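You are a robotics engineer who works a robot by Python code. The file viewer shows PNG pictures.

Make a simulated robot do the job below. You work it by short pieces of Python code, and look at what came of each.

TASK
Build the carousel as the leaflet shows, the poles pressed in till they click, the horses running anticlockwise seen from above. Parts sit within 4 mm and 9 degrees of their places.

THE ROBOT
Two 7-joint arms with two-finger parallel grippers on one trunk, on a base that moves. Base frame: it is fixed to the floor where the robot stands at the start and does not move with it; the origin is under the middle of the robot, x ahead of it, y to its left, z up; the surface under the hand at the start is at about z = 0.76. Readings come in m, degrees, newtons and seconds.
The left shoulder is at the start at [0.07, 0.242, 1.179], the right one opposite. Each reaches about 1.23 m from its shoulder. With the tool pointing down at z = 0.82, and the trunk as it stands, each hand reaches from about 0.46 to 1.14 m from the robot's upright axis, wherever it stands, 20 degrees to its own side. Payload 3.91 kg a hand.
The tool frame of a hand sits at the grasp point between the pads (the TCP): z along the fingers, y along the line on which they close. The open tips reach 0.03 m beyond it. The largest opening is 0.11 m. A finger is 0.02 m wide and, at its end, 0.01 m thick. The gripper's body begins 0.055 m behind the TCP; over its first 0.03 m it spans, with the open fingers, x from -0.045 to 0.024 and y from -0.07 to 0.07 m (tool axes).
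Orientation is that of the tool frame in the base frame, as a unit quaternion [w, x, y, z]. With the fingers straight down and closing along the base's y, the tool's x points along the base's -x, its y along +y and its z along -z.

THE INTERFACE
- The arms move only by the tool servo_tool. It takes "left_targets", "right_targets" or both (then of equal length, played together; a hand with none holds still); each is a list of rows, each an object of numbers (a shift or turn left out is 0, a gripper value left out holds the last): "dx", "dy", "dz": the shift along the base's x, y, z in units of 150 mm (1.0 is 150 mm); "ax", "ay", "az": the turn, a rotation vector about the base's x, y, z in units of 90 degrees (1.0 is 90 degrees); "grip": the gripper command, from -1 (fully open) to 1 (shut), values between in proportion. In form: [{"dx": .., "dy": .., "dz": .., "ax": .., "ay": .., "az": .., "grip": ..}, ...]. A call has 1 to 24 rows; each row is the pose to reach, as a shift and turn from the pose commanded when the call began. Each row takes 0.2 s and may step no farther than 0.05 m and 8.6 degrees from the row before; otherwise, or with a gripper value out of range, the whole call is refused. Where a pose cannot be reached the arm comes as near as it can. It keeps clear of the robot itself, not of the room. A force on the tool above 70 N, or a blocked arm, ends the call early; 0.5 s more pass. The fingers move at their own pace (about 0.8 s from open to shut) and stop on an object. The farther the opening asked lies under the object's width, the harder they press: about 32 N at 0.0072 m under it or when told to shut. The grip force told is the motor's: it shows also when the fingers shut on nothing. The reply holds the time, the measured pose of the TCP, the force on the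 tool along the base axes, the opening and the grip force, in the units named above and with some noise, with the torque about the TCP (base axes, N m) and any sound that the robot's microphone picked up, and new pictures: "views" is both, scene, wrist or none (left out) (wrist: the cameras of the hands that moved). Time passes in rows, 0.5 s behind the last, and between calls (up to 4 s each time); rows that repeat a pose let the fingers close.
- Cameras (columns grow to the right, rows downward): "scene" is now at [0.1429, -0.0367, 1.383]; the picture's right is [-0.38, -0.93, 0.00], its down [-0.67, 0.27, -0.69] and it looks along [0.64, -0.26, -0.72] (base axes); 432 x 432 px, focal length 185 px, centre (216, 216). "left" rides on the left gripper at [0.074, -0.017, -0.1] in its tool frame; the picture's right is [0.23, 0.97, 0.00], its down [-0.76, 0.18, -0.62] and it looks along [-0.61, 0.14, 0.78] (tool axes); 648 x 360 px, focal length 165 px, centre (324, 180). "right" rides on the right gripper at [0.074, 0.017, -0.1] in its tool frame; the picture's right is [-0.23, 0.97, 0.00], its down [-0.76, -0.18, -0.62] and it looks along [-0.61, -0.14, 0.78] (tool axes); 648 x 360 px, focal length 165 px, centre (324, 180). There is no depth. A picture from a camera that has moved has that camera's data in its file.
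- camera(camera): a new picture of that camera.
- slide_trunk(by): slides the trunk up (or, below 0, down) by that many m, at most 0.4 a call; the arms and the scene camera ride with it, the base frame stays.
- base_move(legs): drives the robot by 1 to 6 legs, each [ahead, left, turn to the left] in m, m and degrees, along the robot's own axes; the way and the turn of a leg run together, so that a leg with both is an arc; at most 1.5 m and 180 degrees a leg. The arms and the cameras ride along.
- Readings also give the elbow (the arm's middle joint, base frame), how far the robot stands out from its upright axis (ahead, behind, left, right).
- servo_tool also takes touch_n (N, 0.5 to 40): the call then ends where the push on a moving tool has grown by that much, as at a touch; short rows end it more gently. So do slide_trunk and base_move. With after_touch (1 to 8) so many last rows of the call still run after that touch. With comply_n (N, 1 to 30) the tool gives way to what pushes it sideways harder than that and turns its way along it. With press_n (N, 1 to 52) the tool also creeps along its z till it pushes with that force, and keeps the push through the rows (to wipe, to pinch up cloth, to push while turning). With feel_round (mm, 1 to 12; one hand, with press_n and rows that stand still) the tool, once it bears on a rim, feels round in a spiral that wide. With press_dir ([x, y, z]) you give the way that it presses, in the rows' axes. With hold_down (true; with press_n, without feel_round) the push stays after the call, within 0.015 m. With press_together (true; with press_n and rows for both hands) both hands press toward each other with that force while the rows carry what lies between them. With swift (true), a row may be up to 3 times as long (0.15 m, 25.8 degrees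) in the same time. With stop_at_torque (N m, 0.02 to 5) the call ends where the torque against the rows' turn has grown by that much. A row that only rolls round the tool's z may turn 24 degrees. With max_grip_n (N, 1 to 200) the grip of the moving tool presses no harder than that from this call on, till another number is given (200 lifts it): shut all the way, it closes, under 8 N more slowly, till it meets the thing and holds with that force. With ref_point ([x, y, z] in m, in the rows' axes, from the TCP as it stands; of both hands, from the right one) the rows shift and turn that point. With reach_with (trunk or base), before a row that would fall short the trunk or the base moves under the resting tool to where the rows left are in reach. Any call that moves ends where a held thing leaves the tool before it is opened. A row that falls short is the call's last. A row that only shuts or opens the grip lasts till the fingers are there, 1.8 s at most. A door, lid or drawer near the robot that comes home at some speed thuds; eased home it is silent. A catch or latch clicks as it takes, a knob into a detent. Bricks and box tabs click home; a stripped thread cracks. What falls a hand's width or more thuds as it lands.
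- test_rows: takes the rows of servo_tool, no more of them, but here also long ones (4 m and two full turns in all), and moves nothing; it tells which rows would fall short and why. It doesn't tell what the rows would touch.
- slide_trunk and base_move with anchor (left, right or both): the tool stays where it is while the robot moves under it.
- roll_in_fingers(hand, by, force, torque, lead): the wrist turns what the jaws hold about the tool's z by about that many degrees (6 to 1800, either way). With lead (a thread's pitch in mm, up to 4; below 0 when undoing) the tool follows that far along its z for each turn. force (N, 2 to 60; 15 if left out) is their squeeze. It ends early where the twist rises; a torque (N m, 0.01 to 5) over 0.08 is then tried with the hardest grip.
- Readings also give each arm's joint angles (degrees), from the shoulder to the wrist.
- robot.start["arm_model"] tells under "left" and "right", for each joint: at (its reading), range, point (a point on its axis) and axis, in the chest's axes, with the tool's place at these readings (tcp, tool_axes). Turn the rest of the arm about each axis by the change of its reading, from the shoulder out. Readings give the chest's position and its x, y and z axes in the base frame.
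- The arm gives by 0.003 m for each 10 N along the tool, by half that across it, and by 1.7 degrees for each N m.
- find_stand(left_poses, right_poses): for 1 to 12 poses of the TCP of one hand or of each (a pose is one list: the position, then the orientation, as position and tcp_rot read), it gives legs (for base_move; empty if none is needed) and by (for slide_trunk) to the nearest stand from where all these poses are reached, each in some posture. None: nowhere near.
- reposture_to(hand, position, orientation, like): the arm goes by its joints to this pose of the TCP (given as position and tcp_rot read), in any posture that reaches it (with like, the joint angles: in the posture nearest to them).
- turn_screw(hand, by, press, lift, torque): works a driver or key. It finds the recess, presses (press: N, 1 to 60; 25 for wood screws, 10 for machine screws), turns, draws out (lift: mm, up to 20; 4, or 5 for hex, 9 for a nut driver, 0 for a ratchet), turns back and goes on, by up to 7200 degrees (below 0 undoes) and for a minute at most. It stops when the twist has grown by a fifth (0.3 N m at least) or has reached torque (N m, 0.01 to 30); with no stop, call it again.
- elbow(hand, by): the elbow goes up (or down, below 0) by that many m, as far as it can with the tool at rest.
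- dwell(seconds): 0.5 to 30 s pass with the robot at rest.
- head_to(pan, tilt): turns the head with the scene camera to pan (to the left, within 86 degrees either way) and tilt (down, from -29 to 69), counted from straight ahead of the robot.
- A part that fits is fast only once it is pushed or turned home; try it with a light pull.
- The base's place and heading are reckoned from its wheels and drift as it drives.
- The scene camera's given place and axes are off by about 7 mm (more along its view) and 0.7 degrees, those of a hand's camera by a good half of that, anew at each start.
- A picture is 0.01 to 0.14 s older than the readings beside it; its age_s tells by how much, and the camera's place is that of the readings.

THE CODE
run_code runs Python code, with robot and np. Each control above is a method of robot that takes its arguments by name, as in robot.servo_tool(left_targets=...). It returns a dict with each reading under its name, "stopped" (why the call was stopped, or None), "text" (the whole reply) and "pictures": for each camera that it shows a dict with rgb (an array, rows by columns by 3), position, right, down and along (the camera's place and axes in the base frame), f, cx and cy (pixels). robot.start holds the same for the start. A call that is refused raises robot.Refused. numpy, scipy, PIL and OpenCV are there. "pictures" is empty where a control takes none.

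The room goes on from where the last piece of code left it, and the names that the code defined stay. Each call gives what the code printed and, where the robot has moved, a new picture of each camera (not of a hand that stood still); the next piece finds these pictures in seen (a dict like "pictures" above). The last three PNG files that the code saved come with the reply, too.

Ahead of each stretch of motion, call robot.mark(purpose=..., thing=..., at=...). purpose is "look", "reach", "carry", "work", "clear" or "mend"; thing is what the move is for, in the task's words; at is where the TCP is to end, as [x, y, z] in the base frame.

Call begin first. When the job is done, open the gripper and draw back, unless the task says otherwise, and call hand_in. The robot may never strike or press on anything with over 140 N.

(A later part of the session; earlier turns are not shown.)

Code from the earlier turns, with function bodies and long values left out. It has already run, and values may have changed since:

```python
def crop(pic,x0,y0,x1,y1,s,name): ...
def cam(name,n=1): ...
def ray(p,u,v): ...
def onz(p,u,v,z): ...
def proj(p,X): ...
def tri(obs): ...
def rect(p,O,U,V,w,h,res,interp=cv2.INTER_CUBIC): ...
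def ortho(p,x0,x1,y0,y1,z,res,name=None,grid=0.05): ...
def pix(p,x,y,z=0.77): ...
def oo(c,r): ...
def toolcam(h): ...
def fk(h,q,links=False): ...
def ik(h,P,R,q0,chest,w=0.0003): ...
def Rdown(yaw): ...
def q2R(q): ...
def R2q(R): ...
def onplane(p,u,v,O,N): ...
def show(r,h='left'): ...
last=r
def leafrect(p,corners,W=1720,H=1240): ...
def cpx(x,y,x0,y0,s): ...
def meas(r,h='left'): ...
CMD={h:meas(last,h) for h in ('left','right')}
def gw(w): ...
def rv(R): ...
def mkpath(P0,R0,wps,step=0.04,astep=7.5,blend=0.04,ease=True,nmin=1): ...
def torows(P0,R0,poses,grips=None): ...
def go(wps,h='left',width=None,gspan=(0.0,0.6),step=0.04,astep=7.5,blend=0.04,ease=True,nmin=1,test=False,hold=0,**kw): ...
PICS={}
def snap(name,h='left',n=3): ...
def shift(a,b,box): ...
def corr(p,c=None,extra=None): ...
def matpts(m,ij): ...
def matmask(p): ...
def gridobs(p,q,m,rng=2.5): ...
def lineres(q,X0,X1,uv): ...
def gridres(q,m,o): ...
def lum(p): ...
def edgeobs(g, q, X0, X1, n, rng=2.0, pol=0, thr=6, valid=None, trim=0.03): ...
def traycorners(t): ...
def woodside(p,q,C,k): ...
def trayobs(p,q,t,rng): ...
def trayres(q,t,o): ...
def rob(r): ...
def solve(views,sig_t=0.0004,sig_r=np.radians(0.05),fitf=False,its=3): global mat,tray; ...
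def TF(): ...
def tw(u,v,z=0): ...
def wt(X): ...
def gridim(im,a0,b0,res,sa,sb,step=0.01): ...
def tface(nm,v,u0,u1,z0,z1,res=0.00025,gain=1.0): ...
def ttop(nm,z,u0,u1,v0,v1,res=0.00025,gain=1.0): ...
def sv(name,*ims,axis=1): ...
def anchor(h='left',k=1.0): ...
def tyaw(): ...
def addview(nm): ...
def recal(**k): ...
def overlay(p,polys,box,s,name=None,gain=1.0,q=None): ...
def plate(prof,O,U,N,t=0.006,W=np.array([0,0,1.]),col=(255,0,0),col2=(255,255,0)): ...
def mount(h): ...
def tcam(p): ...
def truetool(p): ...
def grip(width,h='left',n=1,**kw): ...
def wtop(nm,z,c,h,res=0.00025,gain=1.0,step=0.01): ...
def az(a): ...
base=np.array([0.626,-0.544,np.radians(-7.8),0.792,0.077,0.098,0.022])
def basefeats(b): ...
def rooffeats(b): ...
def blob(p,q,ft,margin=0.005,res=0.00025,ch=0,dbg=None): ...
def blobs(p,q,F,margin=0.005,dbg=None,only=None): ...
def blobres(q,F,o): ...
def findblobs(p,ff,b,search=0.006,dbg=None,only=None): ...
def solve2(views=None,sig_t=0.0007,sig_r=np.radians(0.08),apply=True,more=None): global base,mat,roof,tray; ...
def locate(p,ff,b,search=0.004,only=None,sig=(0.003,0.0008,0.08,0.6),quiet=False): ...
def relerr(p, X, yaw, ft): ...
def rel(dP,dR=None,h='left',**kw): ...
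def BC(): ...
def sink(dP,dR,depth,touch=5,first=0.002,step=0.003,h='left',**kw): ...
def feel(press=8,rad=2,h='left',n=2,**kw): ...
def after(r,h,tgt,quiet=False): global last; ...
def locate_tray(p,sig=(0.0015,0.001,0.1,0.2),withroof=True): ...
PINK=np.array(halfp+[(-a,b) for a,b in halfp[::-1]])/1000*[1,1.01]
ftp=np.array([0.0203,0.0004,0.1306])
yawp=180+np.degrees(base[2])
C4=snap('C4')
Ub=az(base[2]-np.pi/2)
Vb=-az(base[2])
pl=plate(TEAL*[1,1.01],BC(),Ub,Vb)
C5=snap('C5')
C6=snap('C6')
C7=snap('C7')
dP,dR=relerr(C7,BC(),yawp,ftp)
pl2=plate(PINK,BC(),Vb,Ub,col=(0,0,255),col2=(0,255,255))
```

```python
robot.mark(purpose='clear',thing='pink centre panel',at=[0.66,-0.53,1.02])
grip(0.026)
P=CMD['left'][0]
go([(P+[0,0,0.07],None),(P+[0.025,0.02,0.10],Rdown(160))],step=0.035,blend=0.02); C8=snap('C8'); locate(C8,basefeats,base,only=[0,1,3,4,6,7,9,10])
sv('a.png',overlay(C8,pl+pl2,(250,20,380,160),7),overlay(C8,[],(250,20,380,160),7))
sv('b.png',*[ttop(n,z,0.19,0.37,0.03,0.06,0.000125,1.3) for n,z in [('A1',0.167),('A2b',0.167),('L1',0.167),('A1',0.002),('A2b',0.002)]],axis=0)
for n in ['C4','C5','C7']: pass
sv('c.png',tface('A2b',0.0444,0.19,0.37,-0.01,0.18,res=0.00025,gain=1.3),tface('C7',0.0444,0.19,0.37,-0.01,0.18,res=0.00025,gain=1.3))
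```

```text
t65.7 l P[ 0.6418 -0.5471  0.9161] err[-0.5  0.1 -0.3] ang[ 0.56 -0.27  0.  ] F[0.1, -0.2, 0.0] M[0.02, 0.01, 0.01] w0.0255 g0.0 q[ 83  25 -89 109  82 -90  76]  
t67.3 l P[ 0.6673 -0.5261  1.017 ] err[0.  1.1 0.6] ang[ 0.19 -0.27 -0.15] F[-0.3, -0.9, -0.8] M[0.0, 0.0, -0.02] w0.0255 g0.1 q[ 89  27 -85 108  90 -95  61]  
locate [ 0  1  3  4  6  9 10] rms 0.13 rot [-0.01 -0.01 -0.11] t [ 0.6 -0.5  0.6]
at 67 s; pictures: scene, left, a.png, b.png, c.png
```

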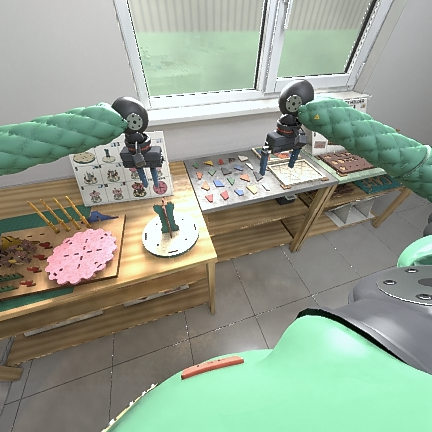

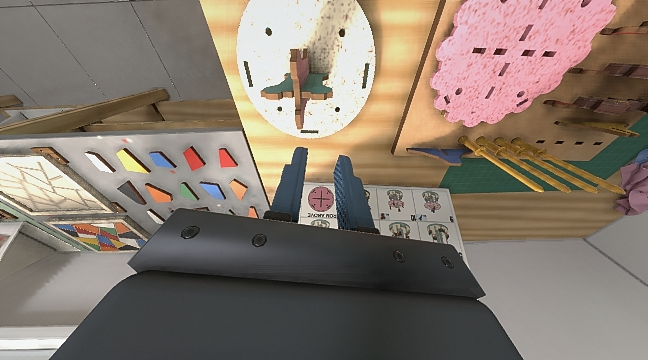

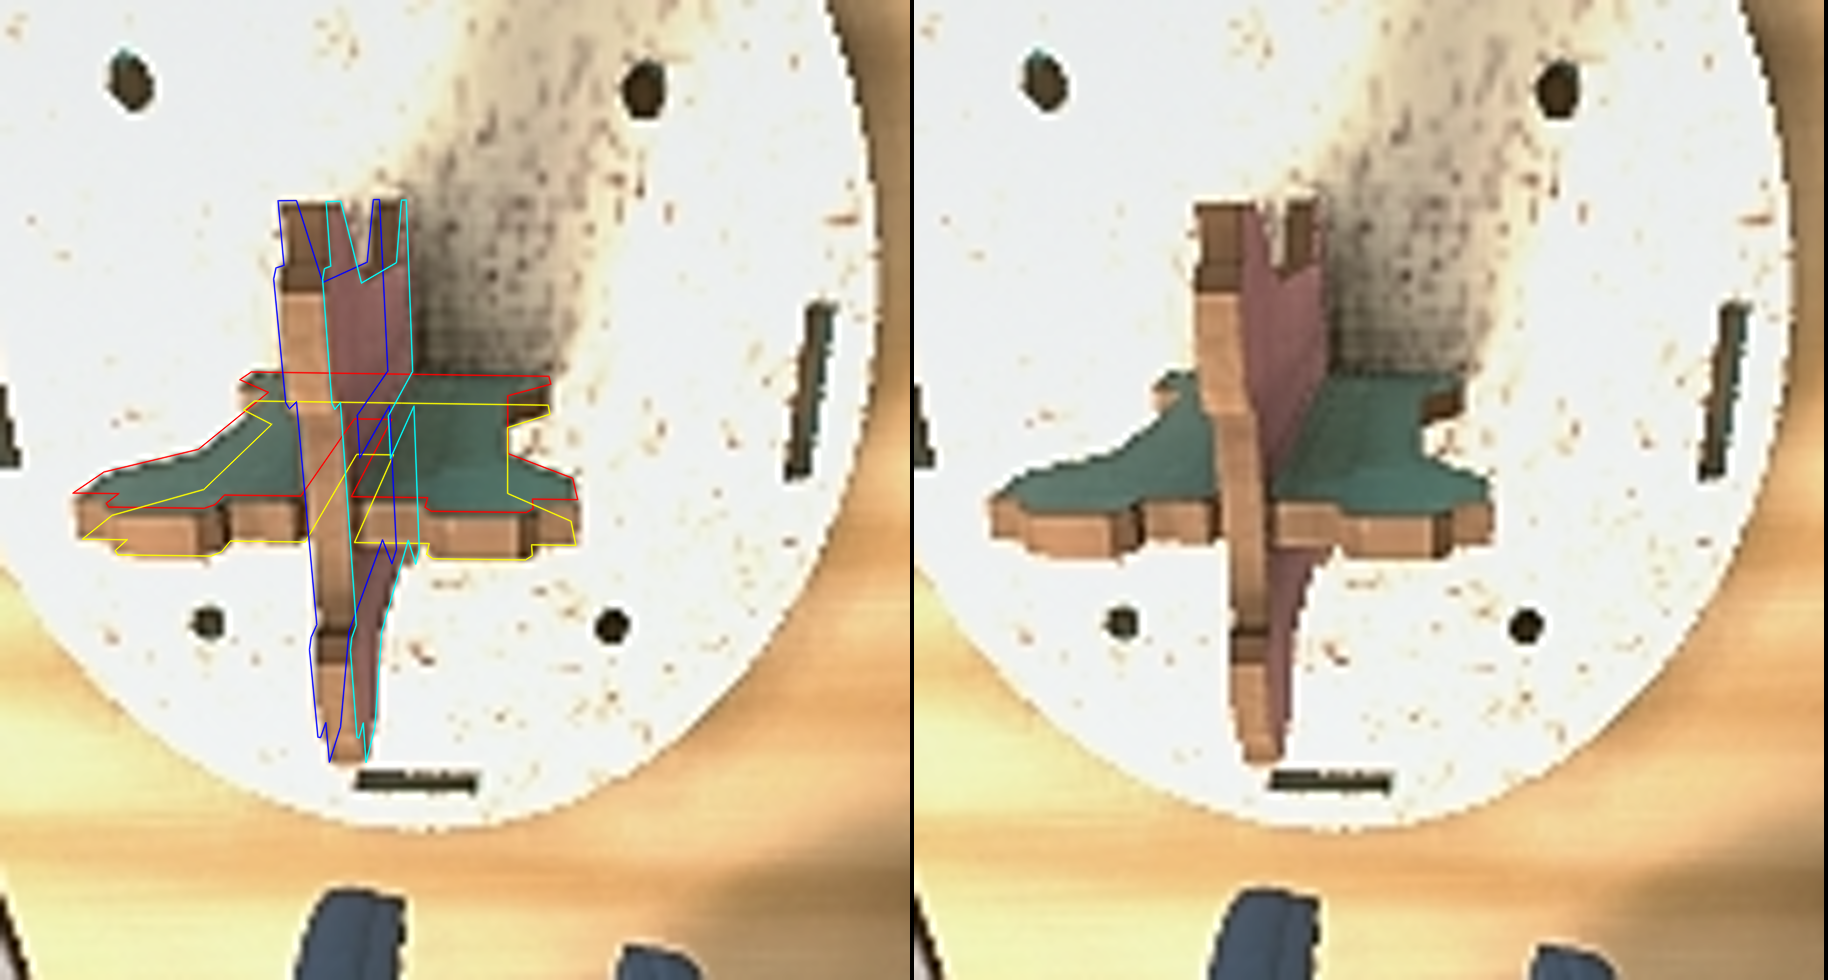

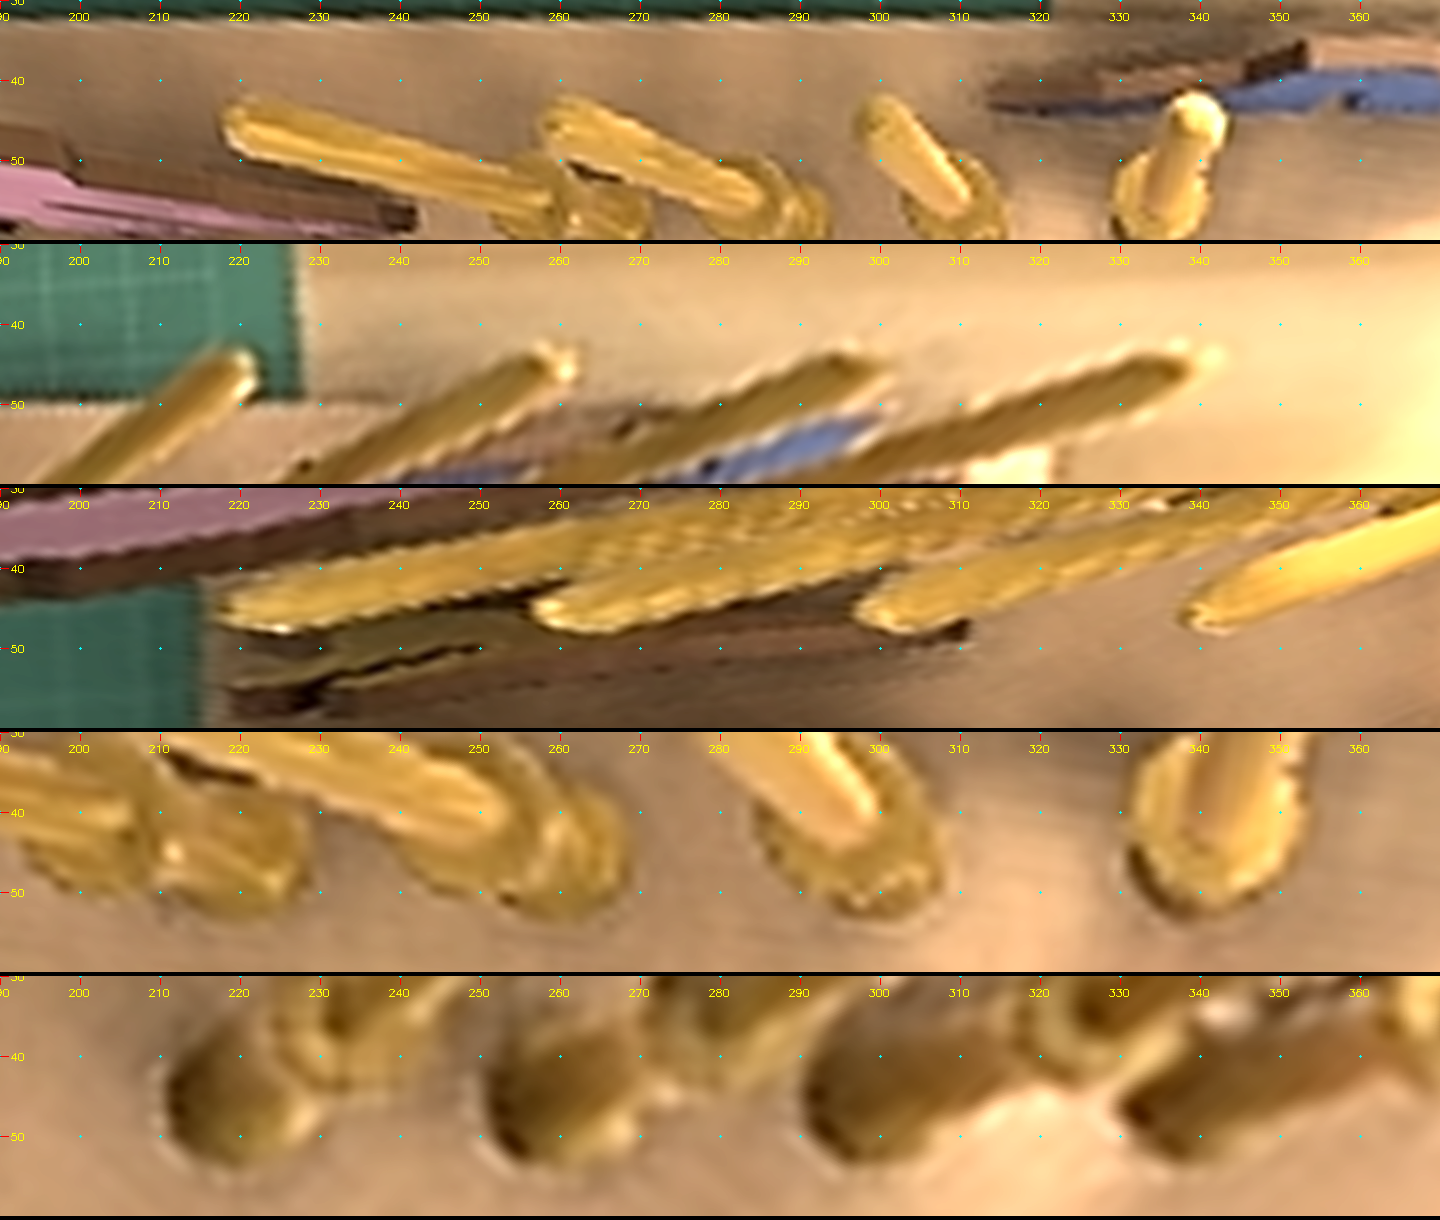

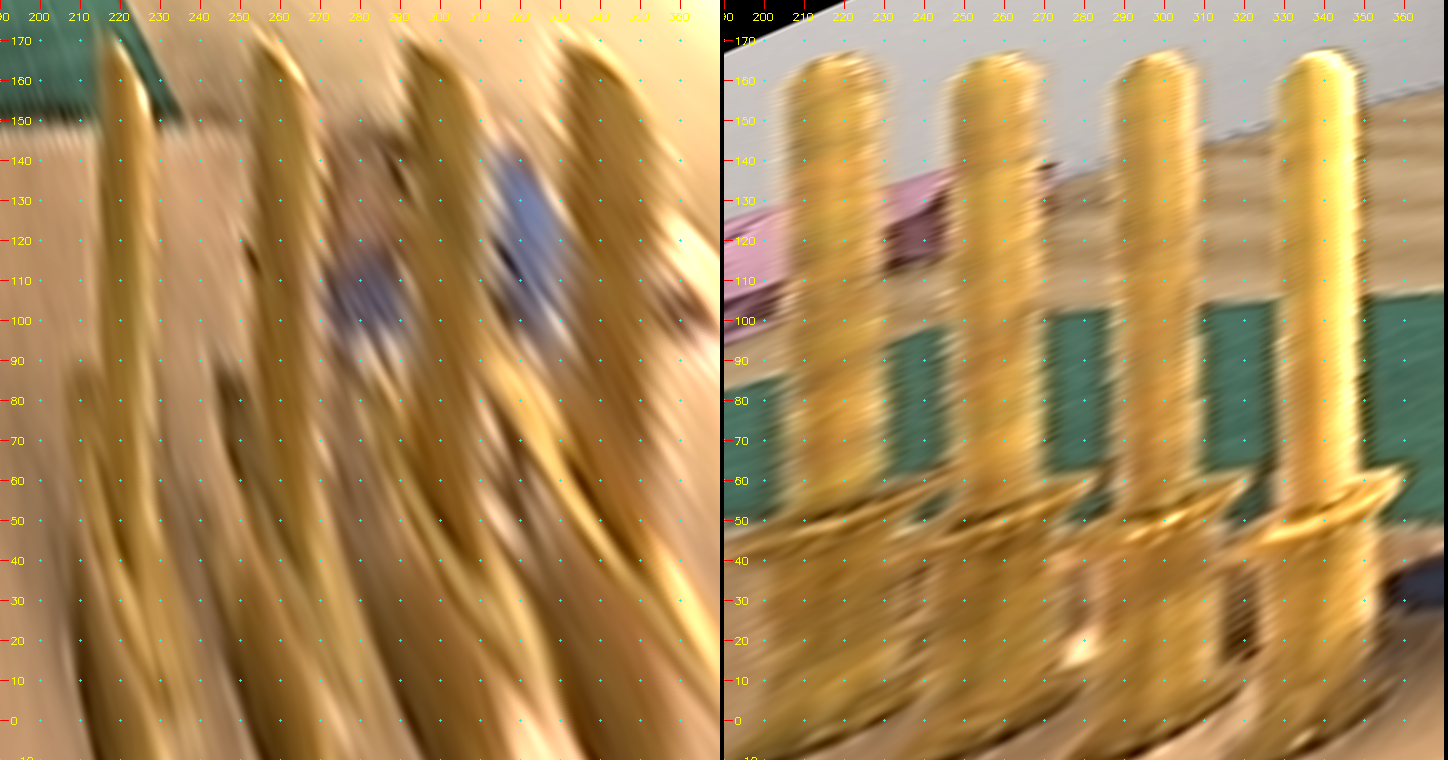

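```python
def ring(C,r,Z=np.array([0,0,1.]),n=24):
    a=np.cross(Z,[1,0,0.]); a/=np.linalg.norm(a); b=np.cross(Z,a); t=np.linspace(0,2*np.pi,n+1)[:,None]
    return C+r*(np.cos(t)*a+np.sin(t)*b)
def polemodel(F,Z=np.array([0,0,1.]),col=(255,0,0)):
    return [(ring(F+Z*0.002,0.008,Z),col),(ring(F+Z*0.054,0.008,Z),col),(ring(F+Z*0.158,0.004,Z),col),(F+Z*0.166,col)]
def window(p,X,m=12,q=None):
    uv=proj(q or corr(p),np.array(X)); x0,y0=np.maximum(np.floor(uv.min(0)-m),0).astype(int); x1,y1=np.minimum(np.ceil(uv.max(0)+m),[648,360]).astype(int); return (x0,y0,x1,y1)
PU=[0.3398,0.2998,0.2598,0.2198]
def hover_tray(X,ftool,yw,name,what,via=(),up=0.065,width=0.026):
    Rt=Rdown(yw); G=np.array(X)-Rt@np.array(ftool)
    robot.mark(purpose='reach',thing=what,at=G.tolist()); anchor(k=0.5)
    go(list(via)+[(G+[0,0,up],Rt)],step=0.045,blend=0.05,width=width); p=snap(name); locate_tray(p)
    return relerr(p,X,yw,ftool)
F=tw(PU[0],0.0446)
dP,dR=hover_tray(F,[0,0,0.135],tyaw(),'D1','first pole')
D1=PICS['D1']
sv('a.png',overlay(D1,polemodel(F),window(D1,[F,F+[0,0,0.166]],18),10))
```

```text
t70.2 l P[ 0.7838 -0.2306  0.9849] err[1.1 0.3 0.4] ang[-0.07  0.09 -0.32] F[0.2, 0.1, 0.1] M[-0.03, -0.01, 0.0] w0.0255 g0.0 q[ 87  48 -85  99  88 -92 -49]  
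locate_tray 53 7 16 rms 0.69 rot [ 0.04  0.08 -0.1 ] t [-1.1  0.2  0.6]
  point off [ 1.1  0.5 66.2] turn needed [ 0.03 -0.05  0.2 ]
at 70 s; pictures: scene, left, a.png
```

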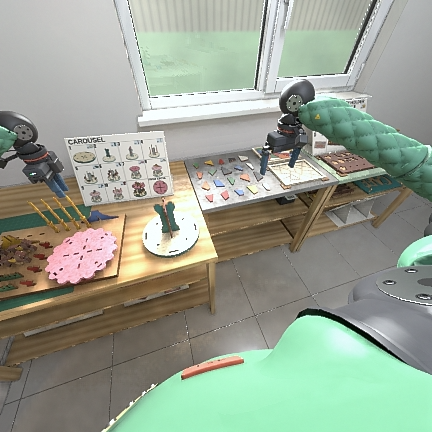

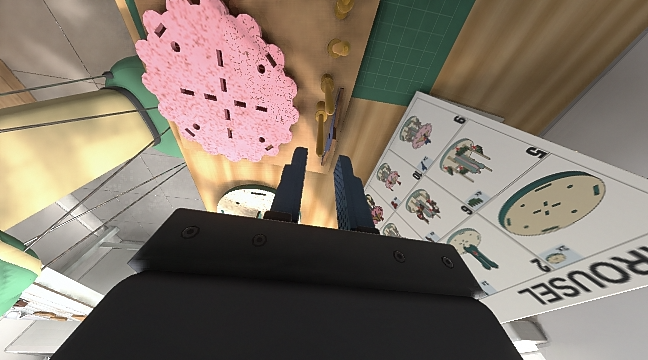

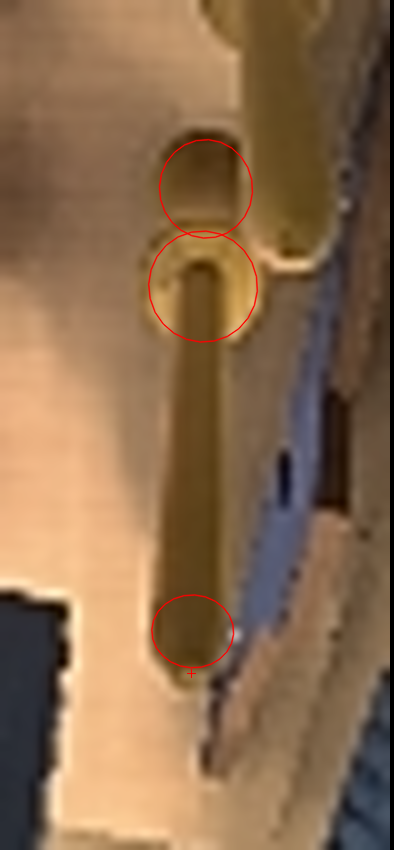

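```python
def take(dP,dR,X,name,what,at,width=0.02,lift=0.05,**kw):
    rel(dP,dR,step=0.025,width=width)
    robot.mark(purpose='carry',thing=what,at=list(map(float,at)))
    grip(0,**kw); p=snap(name); locate_tray(p)
    P,R=truetool(p); ft=R.T@(np.array(X)-P); up=R.T@[0,0,1.]; print('seated foot in tool',ft.round(4),'U',(R.T@TF()[1]).round(4),'up',up.round(4))
    return ft,up
def hole(k): return basefeats(base)[3*k][0]
yaw=90+np.degrees(base[2])
H=hole(3); print(H)
ft,up=take(dP,dR,F,'D2','first pole',H+[0,0,0.135])
P=CMD['left'][0]; anchor(k=0.5)
go([(P+[0,0,0.075],None),((0.715,-0.50,0.995),Rdown(yaw)),(H+[0.012,0.012,0.185],None),(H+[0,0,0.163],None)],step=0.04,blend=0.035,hold=1)
D3=snap('D3'); locate(D3,basefeats,base,only=[0,1,3,4,6,7,9,10])
dP,dR=relerr(D3,H+[0,0,0.016],yaw,ft)
D2=PICS['D2']; pm=polemodel(ft,up)
sv('a.png',overlay(D2,pm,(300,85,350,190),10,q=tcam(D2)),overlay(D3,pm,(300,85,350,190),10,q=tcam(D2)),overlay(D3,[(ring(H,0.0043),(255,0,0))],(300,85,350,190),10))
```

```text
[ 0.67086319 -0.60643708  0.78598583]
t71.6 l P[ 0.7821 -0.2326  0.918 ] err[ 0.6 -1.1 -0.3] ang[-0.04 -0.11 -0.03] F[-0.3, -0.4, 1.0] M[0.04, 0.01, 0.0] w0.0194 g0.2 q[ 83  48 -87  99  85 -88 -49]  
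t72.2 l P[ 0.7817 -0.2323  0.9185] err[ 0.2 -0.8  0.2] ang[ 0.13  0.04 -0.1 ] F[0.7, -0.5, 0.1] M[0.05, 0.03, -0.02] w0.0071 g31.9 q[ 83  48 -87  99  85 -88 -49]  
locate_tray 48 5 16 rms 0.94 rot [ 0.1   0.04 -0.08] t [0.6 0.1 0.9]
seated foot in tool [ 0.0004 -0.0002  0.1343] U [-1.     -0.0016 -0.0042] up [ 0.0042 -0.0021 -1.    ]
t75.5 l P[ 0.6731 -0.6065  0.9495] err[ 2.2 -0.1  0.5] ang[-0.18 -0.31 -0.14] F[-0.1, -0.7, -0.7] M[-0.02, 0.01, -0.01] w0.0071 g31.6 q[ 85  18 -88 102  85 -91 -15]  
locate [ 0  1 10] rms 0.04 rot [ 0.01 -0.   -0.04] t [-0.9  0.7 -0.5]
  point off [ 2.3 -0.1 12.9] turn needed [0.23 0.45 0.14]
at 76 s; pictures: scene, left, a.png
```

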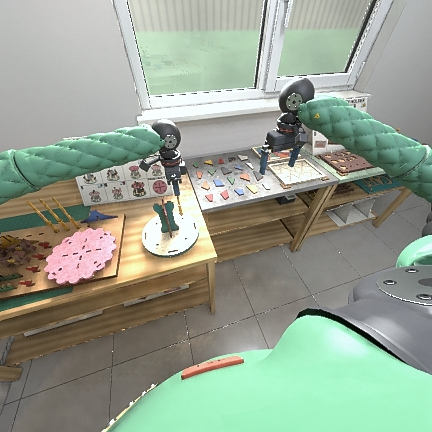

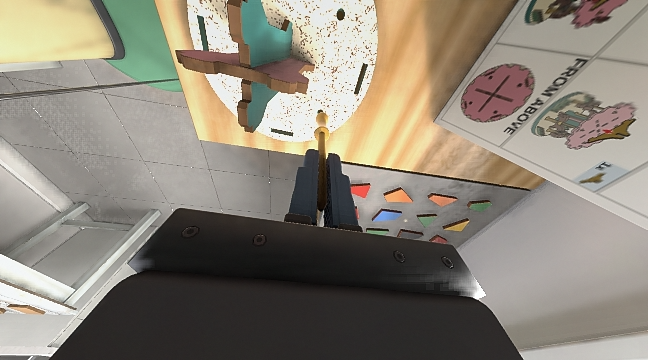

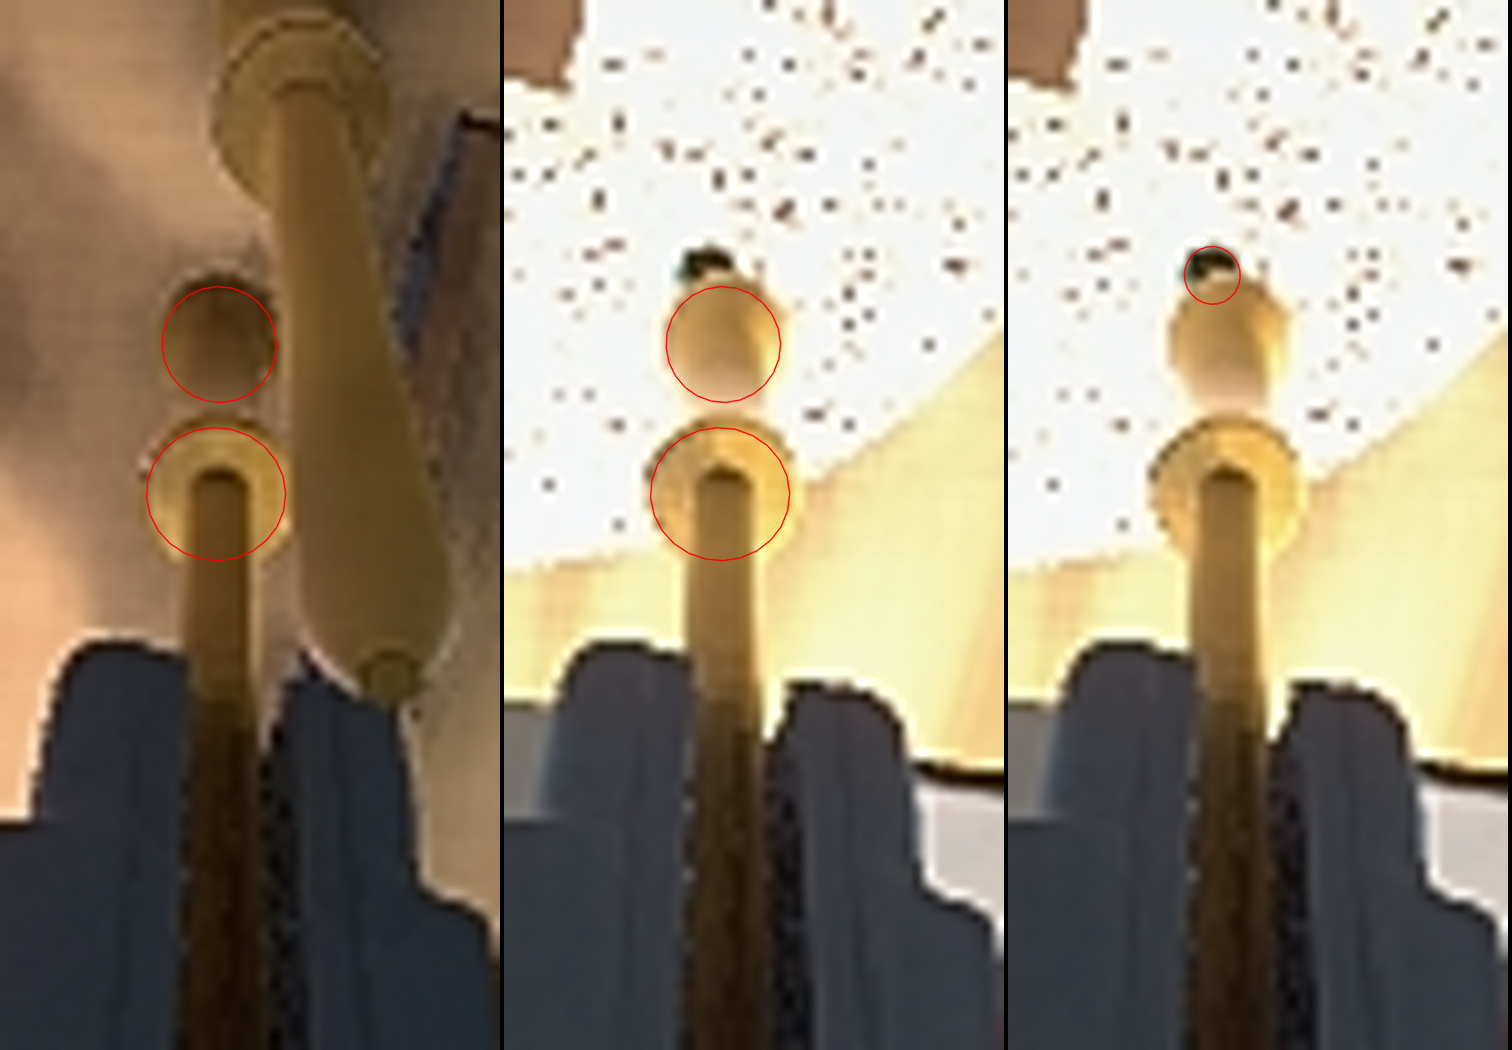

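```python
NOC=[0,1,3,4,6,7,9,10]
dP,dR=relerr(D3,H+[0,0,0.019],yaw,ft)
rel(dP,dR,step=0.006); D4=snap('D4'); locate(D4,basefeats,base,only=[0,1,3,4,7,10])
dP,dR=relerr(D4,H,yaw,ft)
sink(dP,None,-dP[2]+0.002,touch=6); D5=snap('D5'); locate(D5,basefeats,base,only=[0,1,3,4,7,10])
dP,dR=relerr(D5,H,yaw,ft)
sv('a.png',overlay(D4,[(ring(H,0.0043),(255,0,0))],(300,85,350,160),10),overlay(D5,[(ring(H,0.0043),(255,0,0))],(300,85,350,160),10))
```

```text
point off [ 2.3 -0.1  9.9] turn needed [0.23 0.45 0.14]
t76.6 l P[ 0.6699 -0.6082  0.9381] err[ 0.3 -1.3 -1. ] ang[-0.21 -0.29  0.14] F[-0.1, 0.6, 0.2] M[-0.03, 0.01, -0.01] w0.0071 g31.6 q[ 85  18 -88 102  85 -91 -15]  
locate [ 1 10] rms 0.0 rot [ 0.01  0.   -0.  ] t [-0.1  1.8 -0.1]
  point off [ 0.1  0.3 17.9] turn needed [-0.04 -0.12 -0.38]
t78.8 l P[ 0.6704 -0.6072  0.9208] err[0. 0. 0.] ang[0. 0. 0.] F[1.2, -2.5, -1.4] M[-0.03, -0.15, -0.04] w0.0071 g31.6 q[ 84  18 -89 102  83 -90 -14] | STOP: stopped in row 7 (left hand): the force on the tool changed by as much as was asked; the commanded pose now lies on the row's line heard: snap
locate [ 1 10] rms 0.05 rot [ 0.02 -0.    0.1 ] t [ 0.1  0.6 -0.9]
  point off [-0.2 -0.6  0.1] turn needed [ 0.05  0.22 -0.4 ]
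at 79 s; pictures: scene, left, a.png
```

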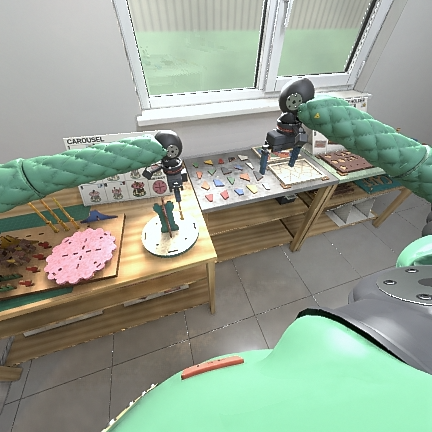

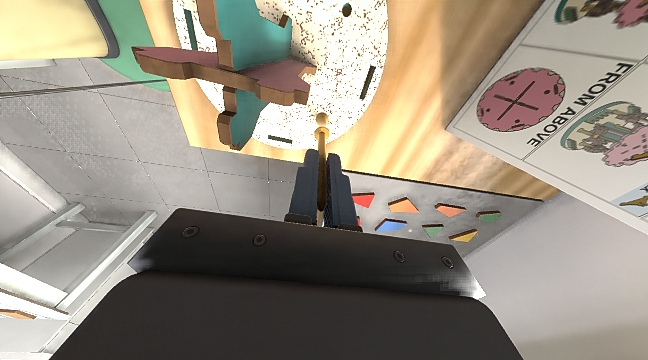

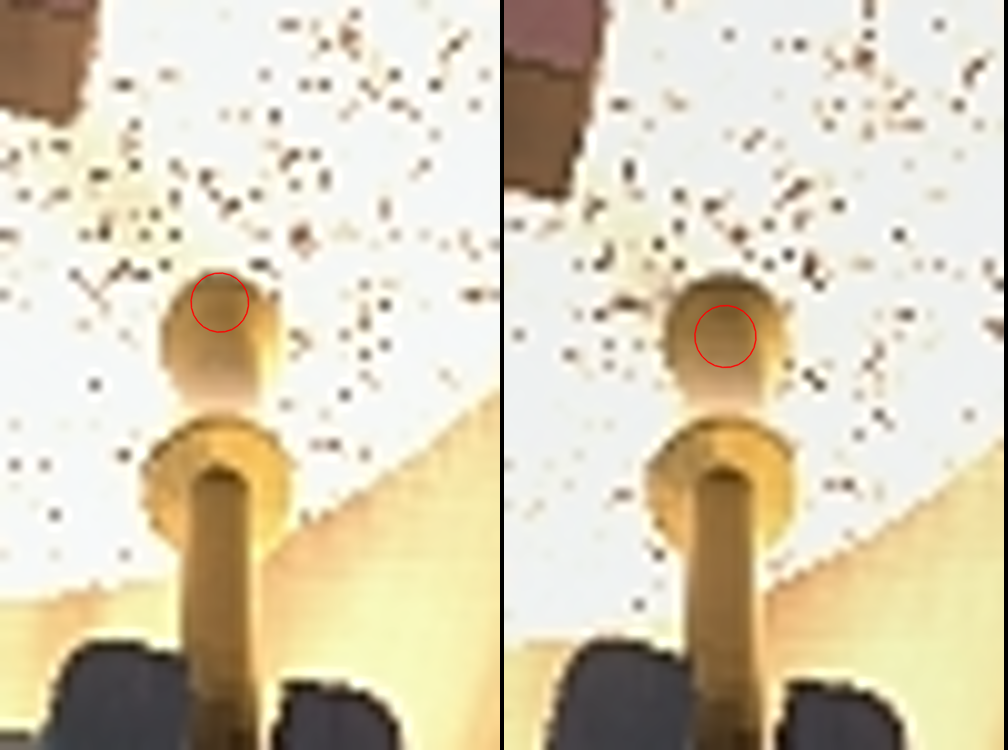

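```python
def pull(h='left',d=0.002,touch=2.0):
    P,R=CMD[h]; z0=meas(last,h)[0][2]
    poses=[(P+[0,0,d/2],R),(P+[0,0,d],R),(P+[0,0,d],R)]
    r=robot.servo_tool(**{h+'_targets':torows(P,R,poses)},touch_n=touch); after(r,h,poses[-1])
    print('  rose by %.1f mm'%((meas(r,h)[0][2]-z0)*1000)); return r
robot.mark(purpose='work',thing='first pole',at=meas(last)[0].tolist())
r=pull(); print(r['text'])
D6=snap('D6'); locate(D6,basefeats,base,only=[0,1,3,4,7,10]); _=relerr(D6,H,yaw,ft)
```

```text
t79.8 l P[ 0.6703 -0.6072  0.9208] err[0. 0. 0.] ang[0. 0. 0.] F[1.7, -0.9, -2.2] M[-0.08, -0.17, -0.04] w0.0071 g32.4 q[ 84  18 -89 102  83 -90 -14] | STOP: stopped in row 2 (left hand): the force on the tool changed by as much as was asked; the commanded pose now lies on the row's line 
  rose by 0.0 mm
clock: 79.8
left_position: [0.6703, -0.6072, 0.9208]
left_tcp_rot: [0.0, 0.752, 0.659, -0.001]
left_contact_force: [1.7, -0.9, -2.2]
left_moment: [-0.08, -0.17, -0.04]
left_width: 0.0071
left_grasp_force: 32.4
left_joint angles: [83.5, 18.3, -88.7, 101.7, 83.3, -90.2, -14.5]
left_elbow: [0.562, -0.1112, 1.1167]
right_position: [0.5544, -0.9489, 1.0413]
right_tcp_rot: [-0.001, -0.003, 1.0, 0.0]
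right_contact_force: [0.0, -0.7, 0.0]
right_moment: [-0.01, 0.03, 0.04]
right_width: 0.11
right_grasp_force: 0.0
right_joint angles: [40.8, 73.1, -26.0, 125.1, -91.9, 110.1, -135.9]
right_elbow: [0.186, -1.2472, 1.0664]
left joints allow a turn about the tool's z of: [150.0, -190.0]
trunk travel left (down, up): [-0.621, 0.319]
robot x, y, heading: [-0.0287, -0.4937, 0.2]
stands out: [0.756, 0.27, 0.44, 0.855]
chest position: [-0.0173, -0.4965, 1.1754]
chest axes: [[1.0, 0.0043, -0.009], [-0.0043, 1.0, 0.0041], [0.009, -0.004, 1.0]]
head pan, tilt: [-22.2, 45.5]
stopped in row 2 (left hand): the force on the tool changed by as much as was asked; the commanded pose now lies on the row's line, as far along as the tool got
locate [ 1 10] rms 0.06 rot [ 0.02 -0.01  0.13] t [ 0.3  0.6 -0.9]
  point off [-0.2 -0.6  0.1] turn needed [ 0.03  0.18 -0.41]
at 80 s; pictures: scene
```

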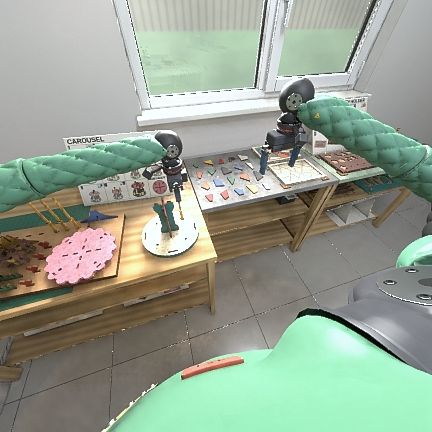

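```python
def release(what,up=0.075,width=0.026):
    P=meas(last)[0]; robot.mark(purpose='clear',thing=what,at=(P+[0,0,up]).tolist()); grip(width)
    return (CMD['left'][0]+[0,0,up+0.015],None)
def fetch_pole(i,k,what,via0,path):
    F=tw(PU[i],0.0446); H=hole(k)
    dP,dR=hover_tray(F,[0,0,0.135],tyaw(),'P%d_h'%i,what,via=via0)
    ft,up=take(dP,dR,F,'P%d_g'%i,what,H+[0,0,0.135])
    P=CMD['left'][0]; anchor(k=0.5)
    go([(P+[0,0,0.08],None)]+path+[(H+[0,0,0.195],Rdown(yaw)),(H+[0,0,0.163],None)],step=0.04,blend=0.03,hold=1)
    p=snap('P%d_a'%i); locate(p,basefeats,base,only=NOC)
    dP,dR=relerr(p,H+[0,0,0.018],yaw,ft); pm=polemodel(ft,up)
    sv('a.png',overlay(PICS['P%d_g'%i],pm,(300,85,350,190),8,q=tcam(p)),overlay(p,pm,(300,85,350,190),8,q=tcam(p)),overlay(p,[(ring(H,0.0043),(255,0,0))],(300,85,350,190),8))
    return H,ft,dP,dR
v=release('first pole')
H,ft,dP,dR=fetch_pole(1,0,'second pole',[v],[((0.735,-0.33,0.995),None)])
```

```text
t80.3 l P[ 0.669  -0.607   0.9215] err[-1.3  0.2  0.7] ang[ 0.11  0.4  -0.  ] F[-0.1, 0.4, -0.6] M[-0.01, 0.02, 0.01] w0.0260 g0.1 q[ 84  18 -89 102  84 -90 -15]  
t83.5 l P[ 0.7904 -0.1894  0.9844] err[ 1.3  2.  -0.1] ang[-0.    0.    0.09] F[0.2, -0.3, -0.2] M[0.02, 0.0, 0.01] w0.0260 g0.0 q[ 86  51 -84  98  88 -93 -52]  
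locate_tray 72 13 16 rms 0.53 rot [ 0.06 -0.03 -0.03] t [-0.9  1.3 -0.2]
  point off [ 1.2  1.3 65.7] turn needed [-0.05  0.07 -0.1 ]
t84.9 l P[ 0.7888 -0.1925  0.9179] err[ 0.7  0.1 -0.9] ang[ 0.21 -0.09  0.2 ] F[1.0, 0.7, 0.0] M[-0.01, 0.01, -0.01] w0.0204 g0.0 q[ 83  50 -86  97  85 -89 -52]  
t85.7 l P[ 0.7888 -0.1929  0.9177] err[ 0.7 -0.3 -1.1] ang[ 0.38  0.06 -0.29] F[0.1, 0.5, 0.7] M[-0.03, -0.01, -0.01] w0.0069 g32.0 q[ 83  50 -86  97  85 -89 -53]  
locate_tray 66 7 16 rms 0.67 rot [ 0.02  0.05 -0.18] t [ 0.3 -0.   0.6]
seated foot in tool [0.0003 0.0003 0.1342] U [-1.      0.0072 -0.0062] up [ 0.0061 -0.0036 -1.    ]
t89.1 l P[ 0.6868 -0.4963  0.9482] err[ 1.   1.2 -0.8] ang[ 0.    0.   -0.05] F[-0.1, -0.2, -0.5] M[0.04, -0.04, 0.02] w0.0069 g31.8 q[ 84  29 -86 107  85 -92 -21]  
locate [3 4 7] rms 0.09 rot [-0.02  0.02  0.08] t [0.8 0.  0.5]
  point off [1.8 1.5 9.7] turn needed [-0.    0.11 -0.08]
at 89 s; pictures: scene, left, a.png
```

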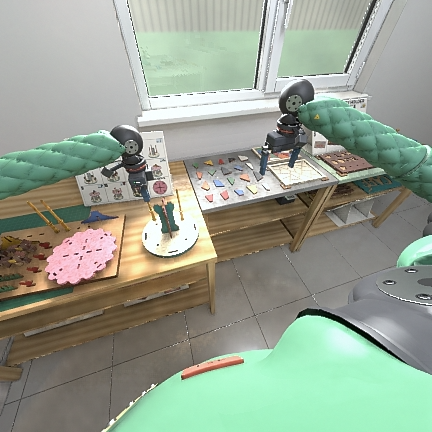

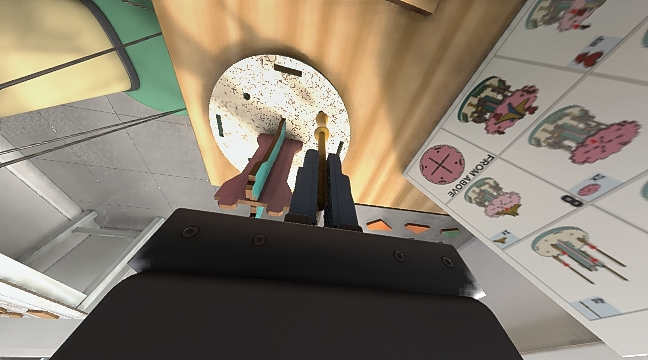

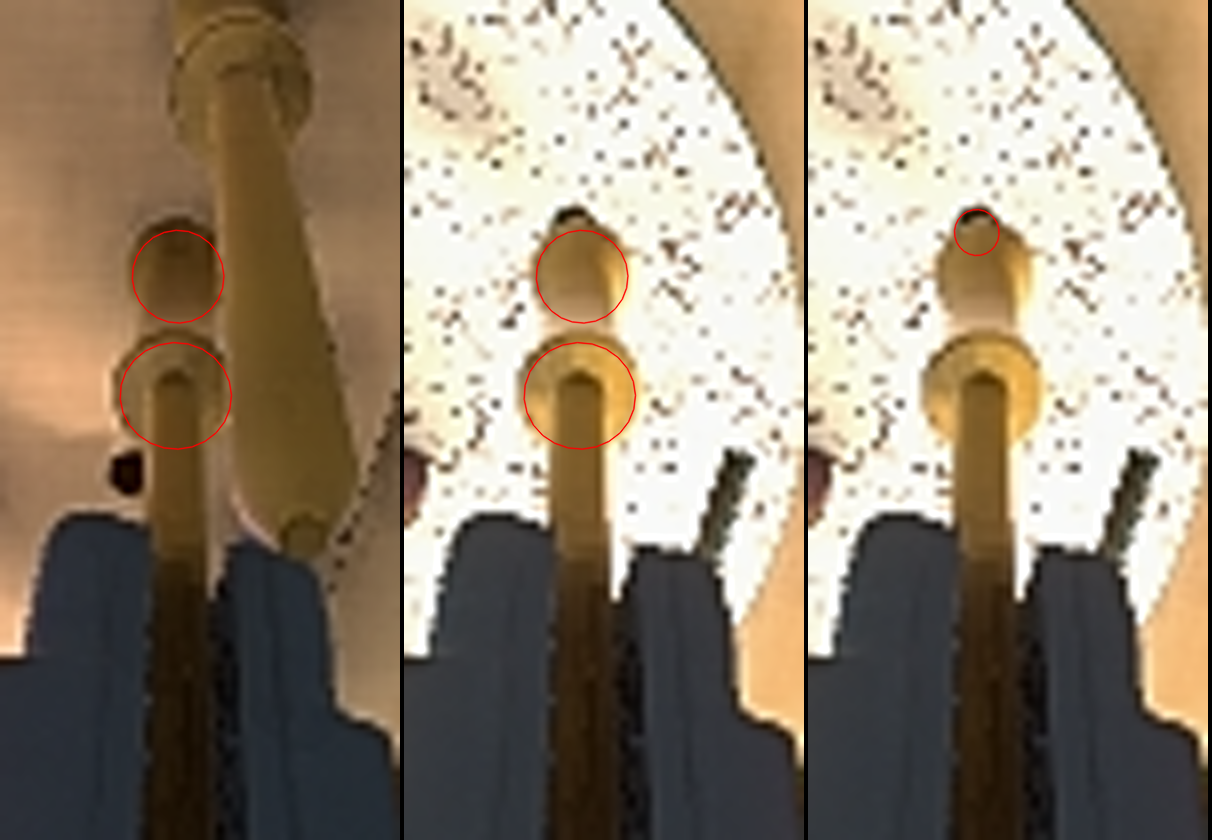

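```python
def seat_pole(H,ft,dP,dR,name,what):
    rel(dP,dR,step=0.006); p=snap(name+'b'); locate(p,basefeats,base,only=NOC,search=0.003)
    dP,dR=relerr(p,H,yaw,ft)
    robot.mark(purpose='work',thing=what,at=(H+[0,0,0.134]).tolist())
    r=sink(dP,None,-dP[2]+0.004,touch=9); p2=snap(name+'c'); locate(p2,basefeats,base,only=NOC,search=0.003)
    dP,dR=relerr(p2,H,yaw,ft)
    if 'snap' in r['text'] or 'click' in r['text']: pull()
    sv('a.png',overlay(p,[(ring(H,0.0043),(255,0,0))],(300,85,350,160),10),overlay(p2,[(ring(H,0.0043),(255,0,0))],(300,85,350,160),10))
    return dP,dR
dP,dR=seat_pole(H,ft,dP,dR,'P1','second pole')
```

```text
t90.3 l P[ 0.6856 -0.4982  0.9389] err[ 1.3  0.8 -0.4] ang[ 0.   -0.11  0.03] F[-0.1, -0.4, 0.0] M[-0.01, 0.0, 0.03] w0.0069 g31.8 q[ 84  29 -87 107  84 -91 -21]  
locate [3 4 7] rms 0.07 rot [-0.01  0.01 -0.02] t [1.  0.6 0.3]
  point off [-0.2 -0.7 18.7] turn needed [ 0.01  0.03 -0.02]
t92.7 l P[ 0.6841 -0.4994  0.9212] err[0. 0. 0.] ang[0. 0. 0.] F[2.0, -2.3, 1.4] M[-0.08, 0.0, 0.0] w0.0069 g32.1 q[ 82  29 -87 106  83 -91 -21] | STOP: stopped in row 8 (left hand): the force on the tool changed by as much as was asked; the commanded pose now lies on the row's line heard: snap
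locate [3 7] rms 0.07 rot [-0.02  0.02 -0.  ] t [ 0.1 -0.1  0.5]
  point off [ 0.4 -0.5 -0.4] turn needed [-0.25  0.1   0.06]
t93.7 l P[ 0.6845 -0.499   0.9212] err[0. 0. 0.] ang[0. 0. 0.] F[1.3, 1.7, -1.2] M[0.03, -0.03, 0.0] w0.0069 g32.1 q[ 82  29 -87 106  83 -91 -21] | STOP: stopped in row 3 (left hand): the force on the tool changed by as much as was asked; the commanded pose now lies on the row's line 
  rose by 0.0 mm
at 94 s; pictures: scene, left, a.png
```

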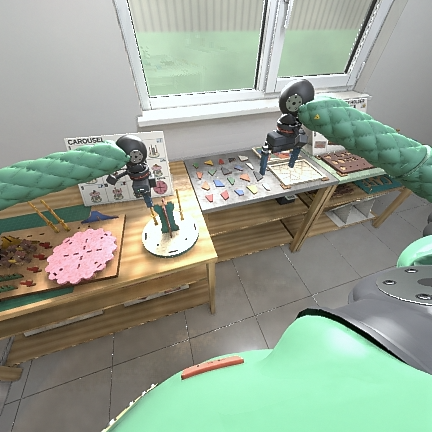

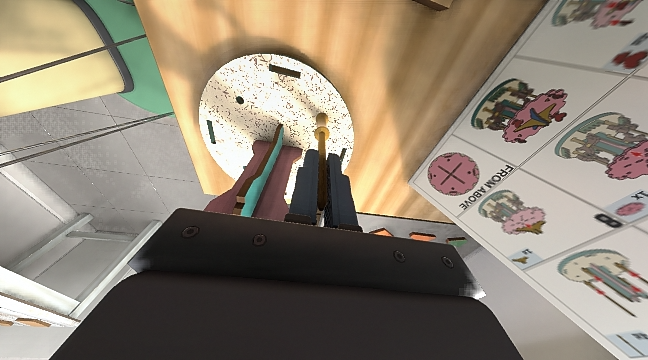

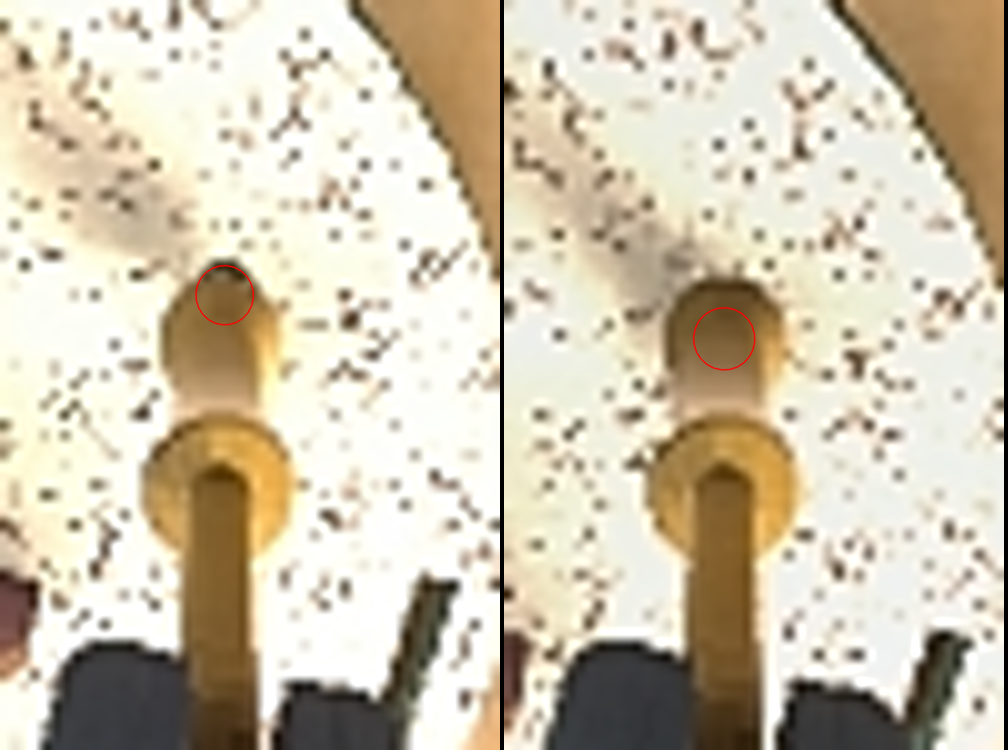

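```python
v=release('second pole')
H,ft,dP,dR=fetch_pole(2,2,'third pole',[v],[((0.565,-0.44,0.998),None),((0.548,-0.545,0.995),None)])
```

```text
t94.5 l P[ 0.684  -0.4994  0.9214] err[-0.5 -0.4  0.2] ang[0.09 0.08 0.  ] F[0.0, -0.1, 1.5] M[0.05, 0.04, -0.02] w0.0260 g0.1 q[ 82  29 -87 106  83 -91 -21]  
t97.5 l P[ 0.7977 -0.1519  0.9855] err[2.3 0.  1. ] ang[-0.22  0.26 -0.23] F[0.7, -0.3, 0.6] M[-0.02, -0.01, -0.01] w0.0260 g0.1 q[ 85  53 -83  96  88 -93 -57]  
locate_tray 90 15 16 rms 0.6 rot [ 0.02 -0.    0.04] t [-0.5  0.1 -0. ]
  point off [ 0.3 -0.6 66.1] turn needed [ 0.17 -0.26  0.13]
t98.9 l P[ 0.795  -0.1505  0.9203] err[0.4 1.2 1.9] ang[-0.4   0.36 -0.36] F[1.8, -0.5, 0.7] M[0.0, -0.02, -0.01] w0.0199 g0.0 q[ 82  53 -85  96  85 -88 -57]  
t99.6 l P[ 0.7948 -0.1508  0.9184] err[ 0.2  0.9 -0. ] ang[-0.27  0.02 -0.12] F[-0.1, -0.3, 0.4] M[0.0, 0.04, 0.0] w0.0070 g32.2 q[ 82  53 -85  96  84 -88 -56]  
locate_tray 86 11 16 rms 0.62 rot [ 0.06  0.03 -0.05] t [-0.2  1.4  0.1]
seated foot in tool [-0.0014 -0.      0.134 ] U [-1.0e+00 -3.0e-04 -1.5e-03] up [ 0.0015  0.0031 -1.    ]
t103.7 l P[ 0.5628 -0.5909  0.9483] err[ 0.9  0.6 -0.7] ang[-0.23  0.26 -0.37] F[-0.6, 0.9, 0.2] M[0.01, -0.02, 0.0] w0.0070 g31.8 q[ 83  21 -87 116  84 -93  -4]  
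locate [ 3  7 10] rms 0.08 rot [ 0.02  0.01 -0.49] t [0.1 0.6 0. ]
  point off [ 0.5 -1.5 10.2] turn needed [ 0.18 -0.15  0.75]
at 104 s; pictures: scene, left, a.png
```

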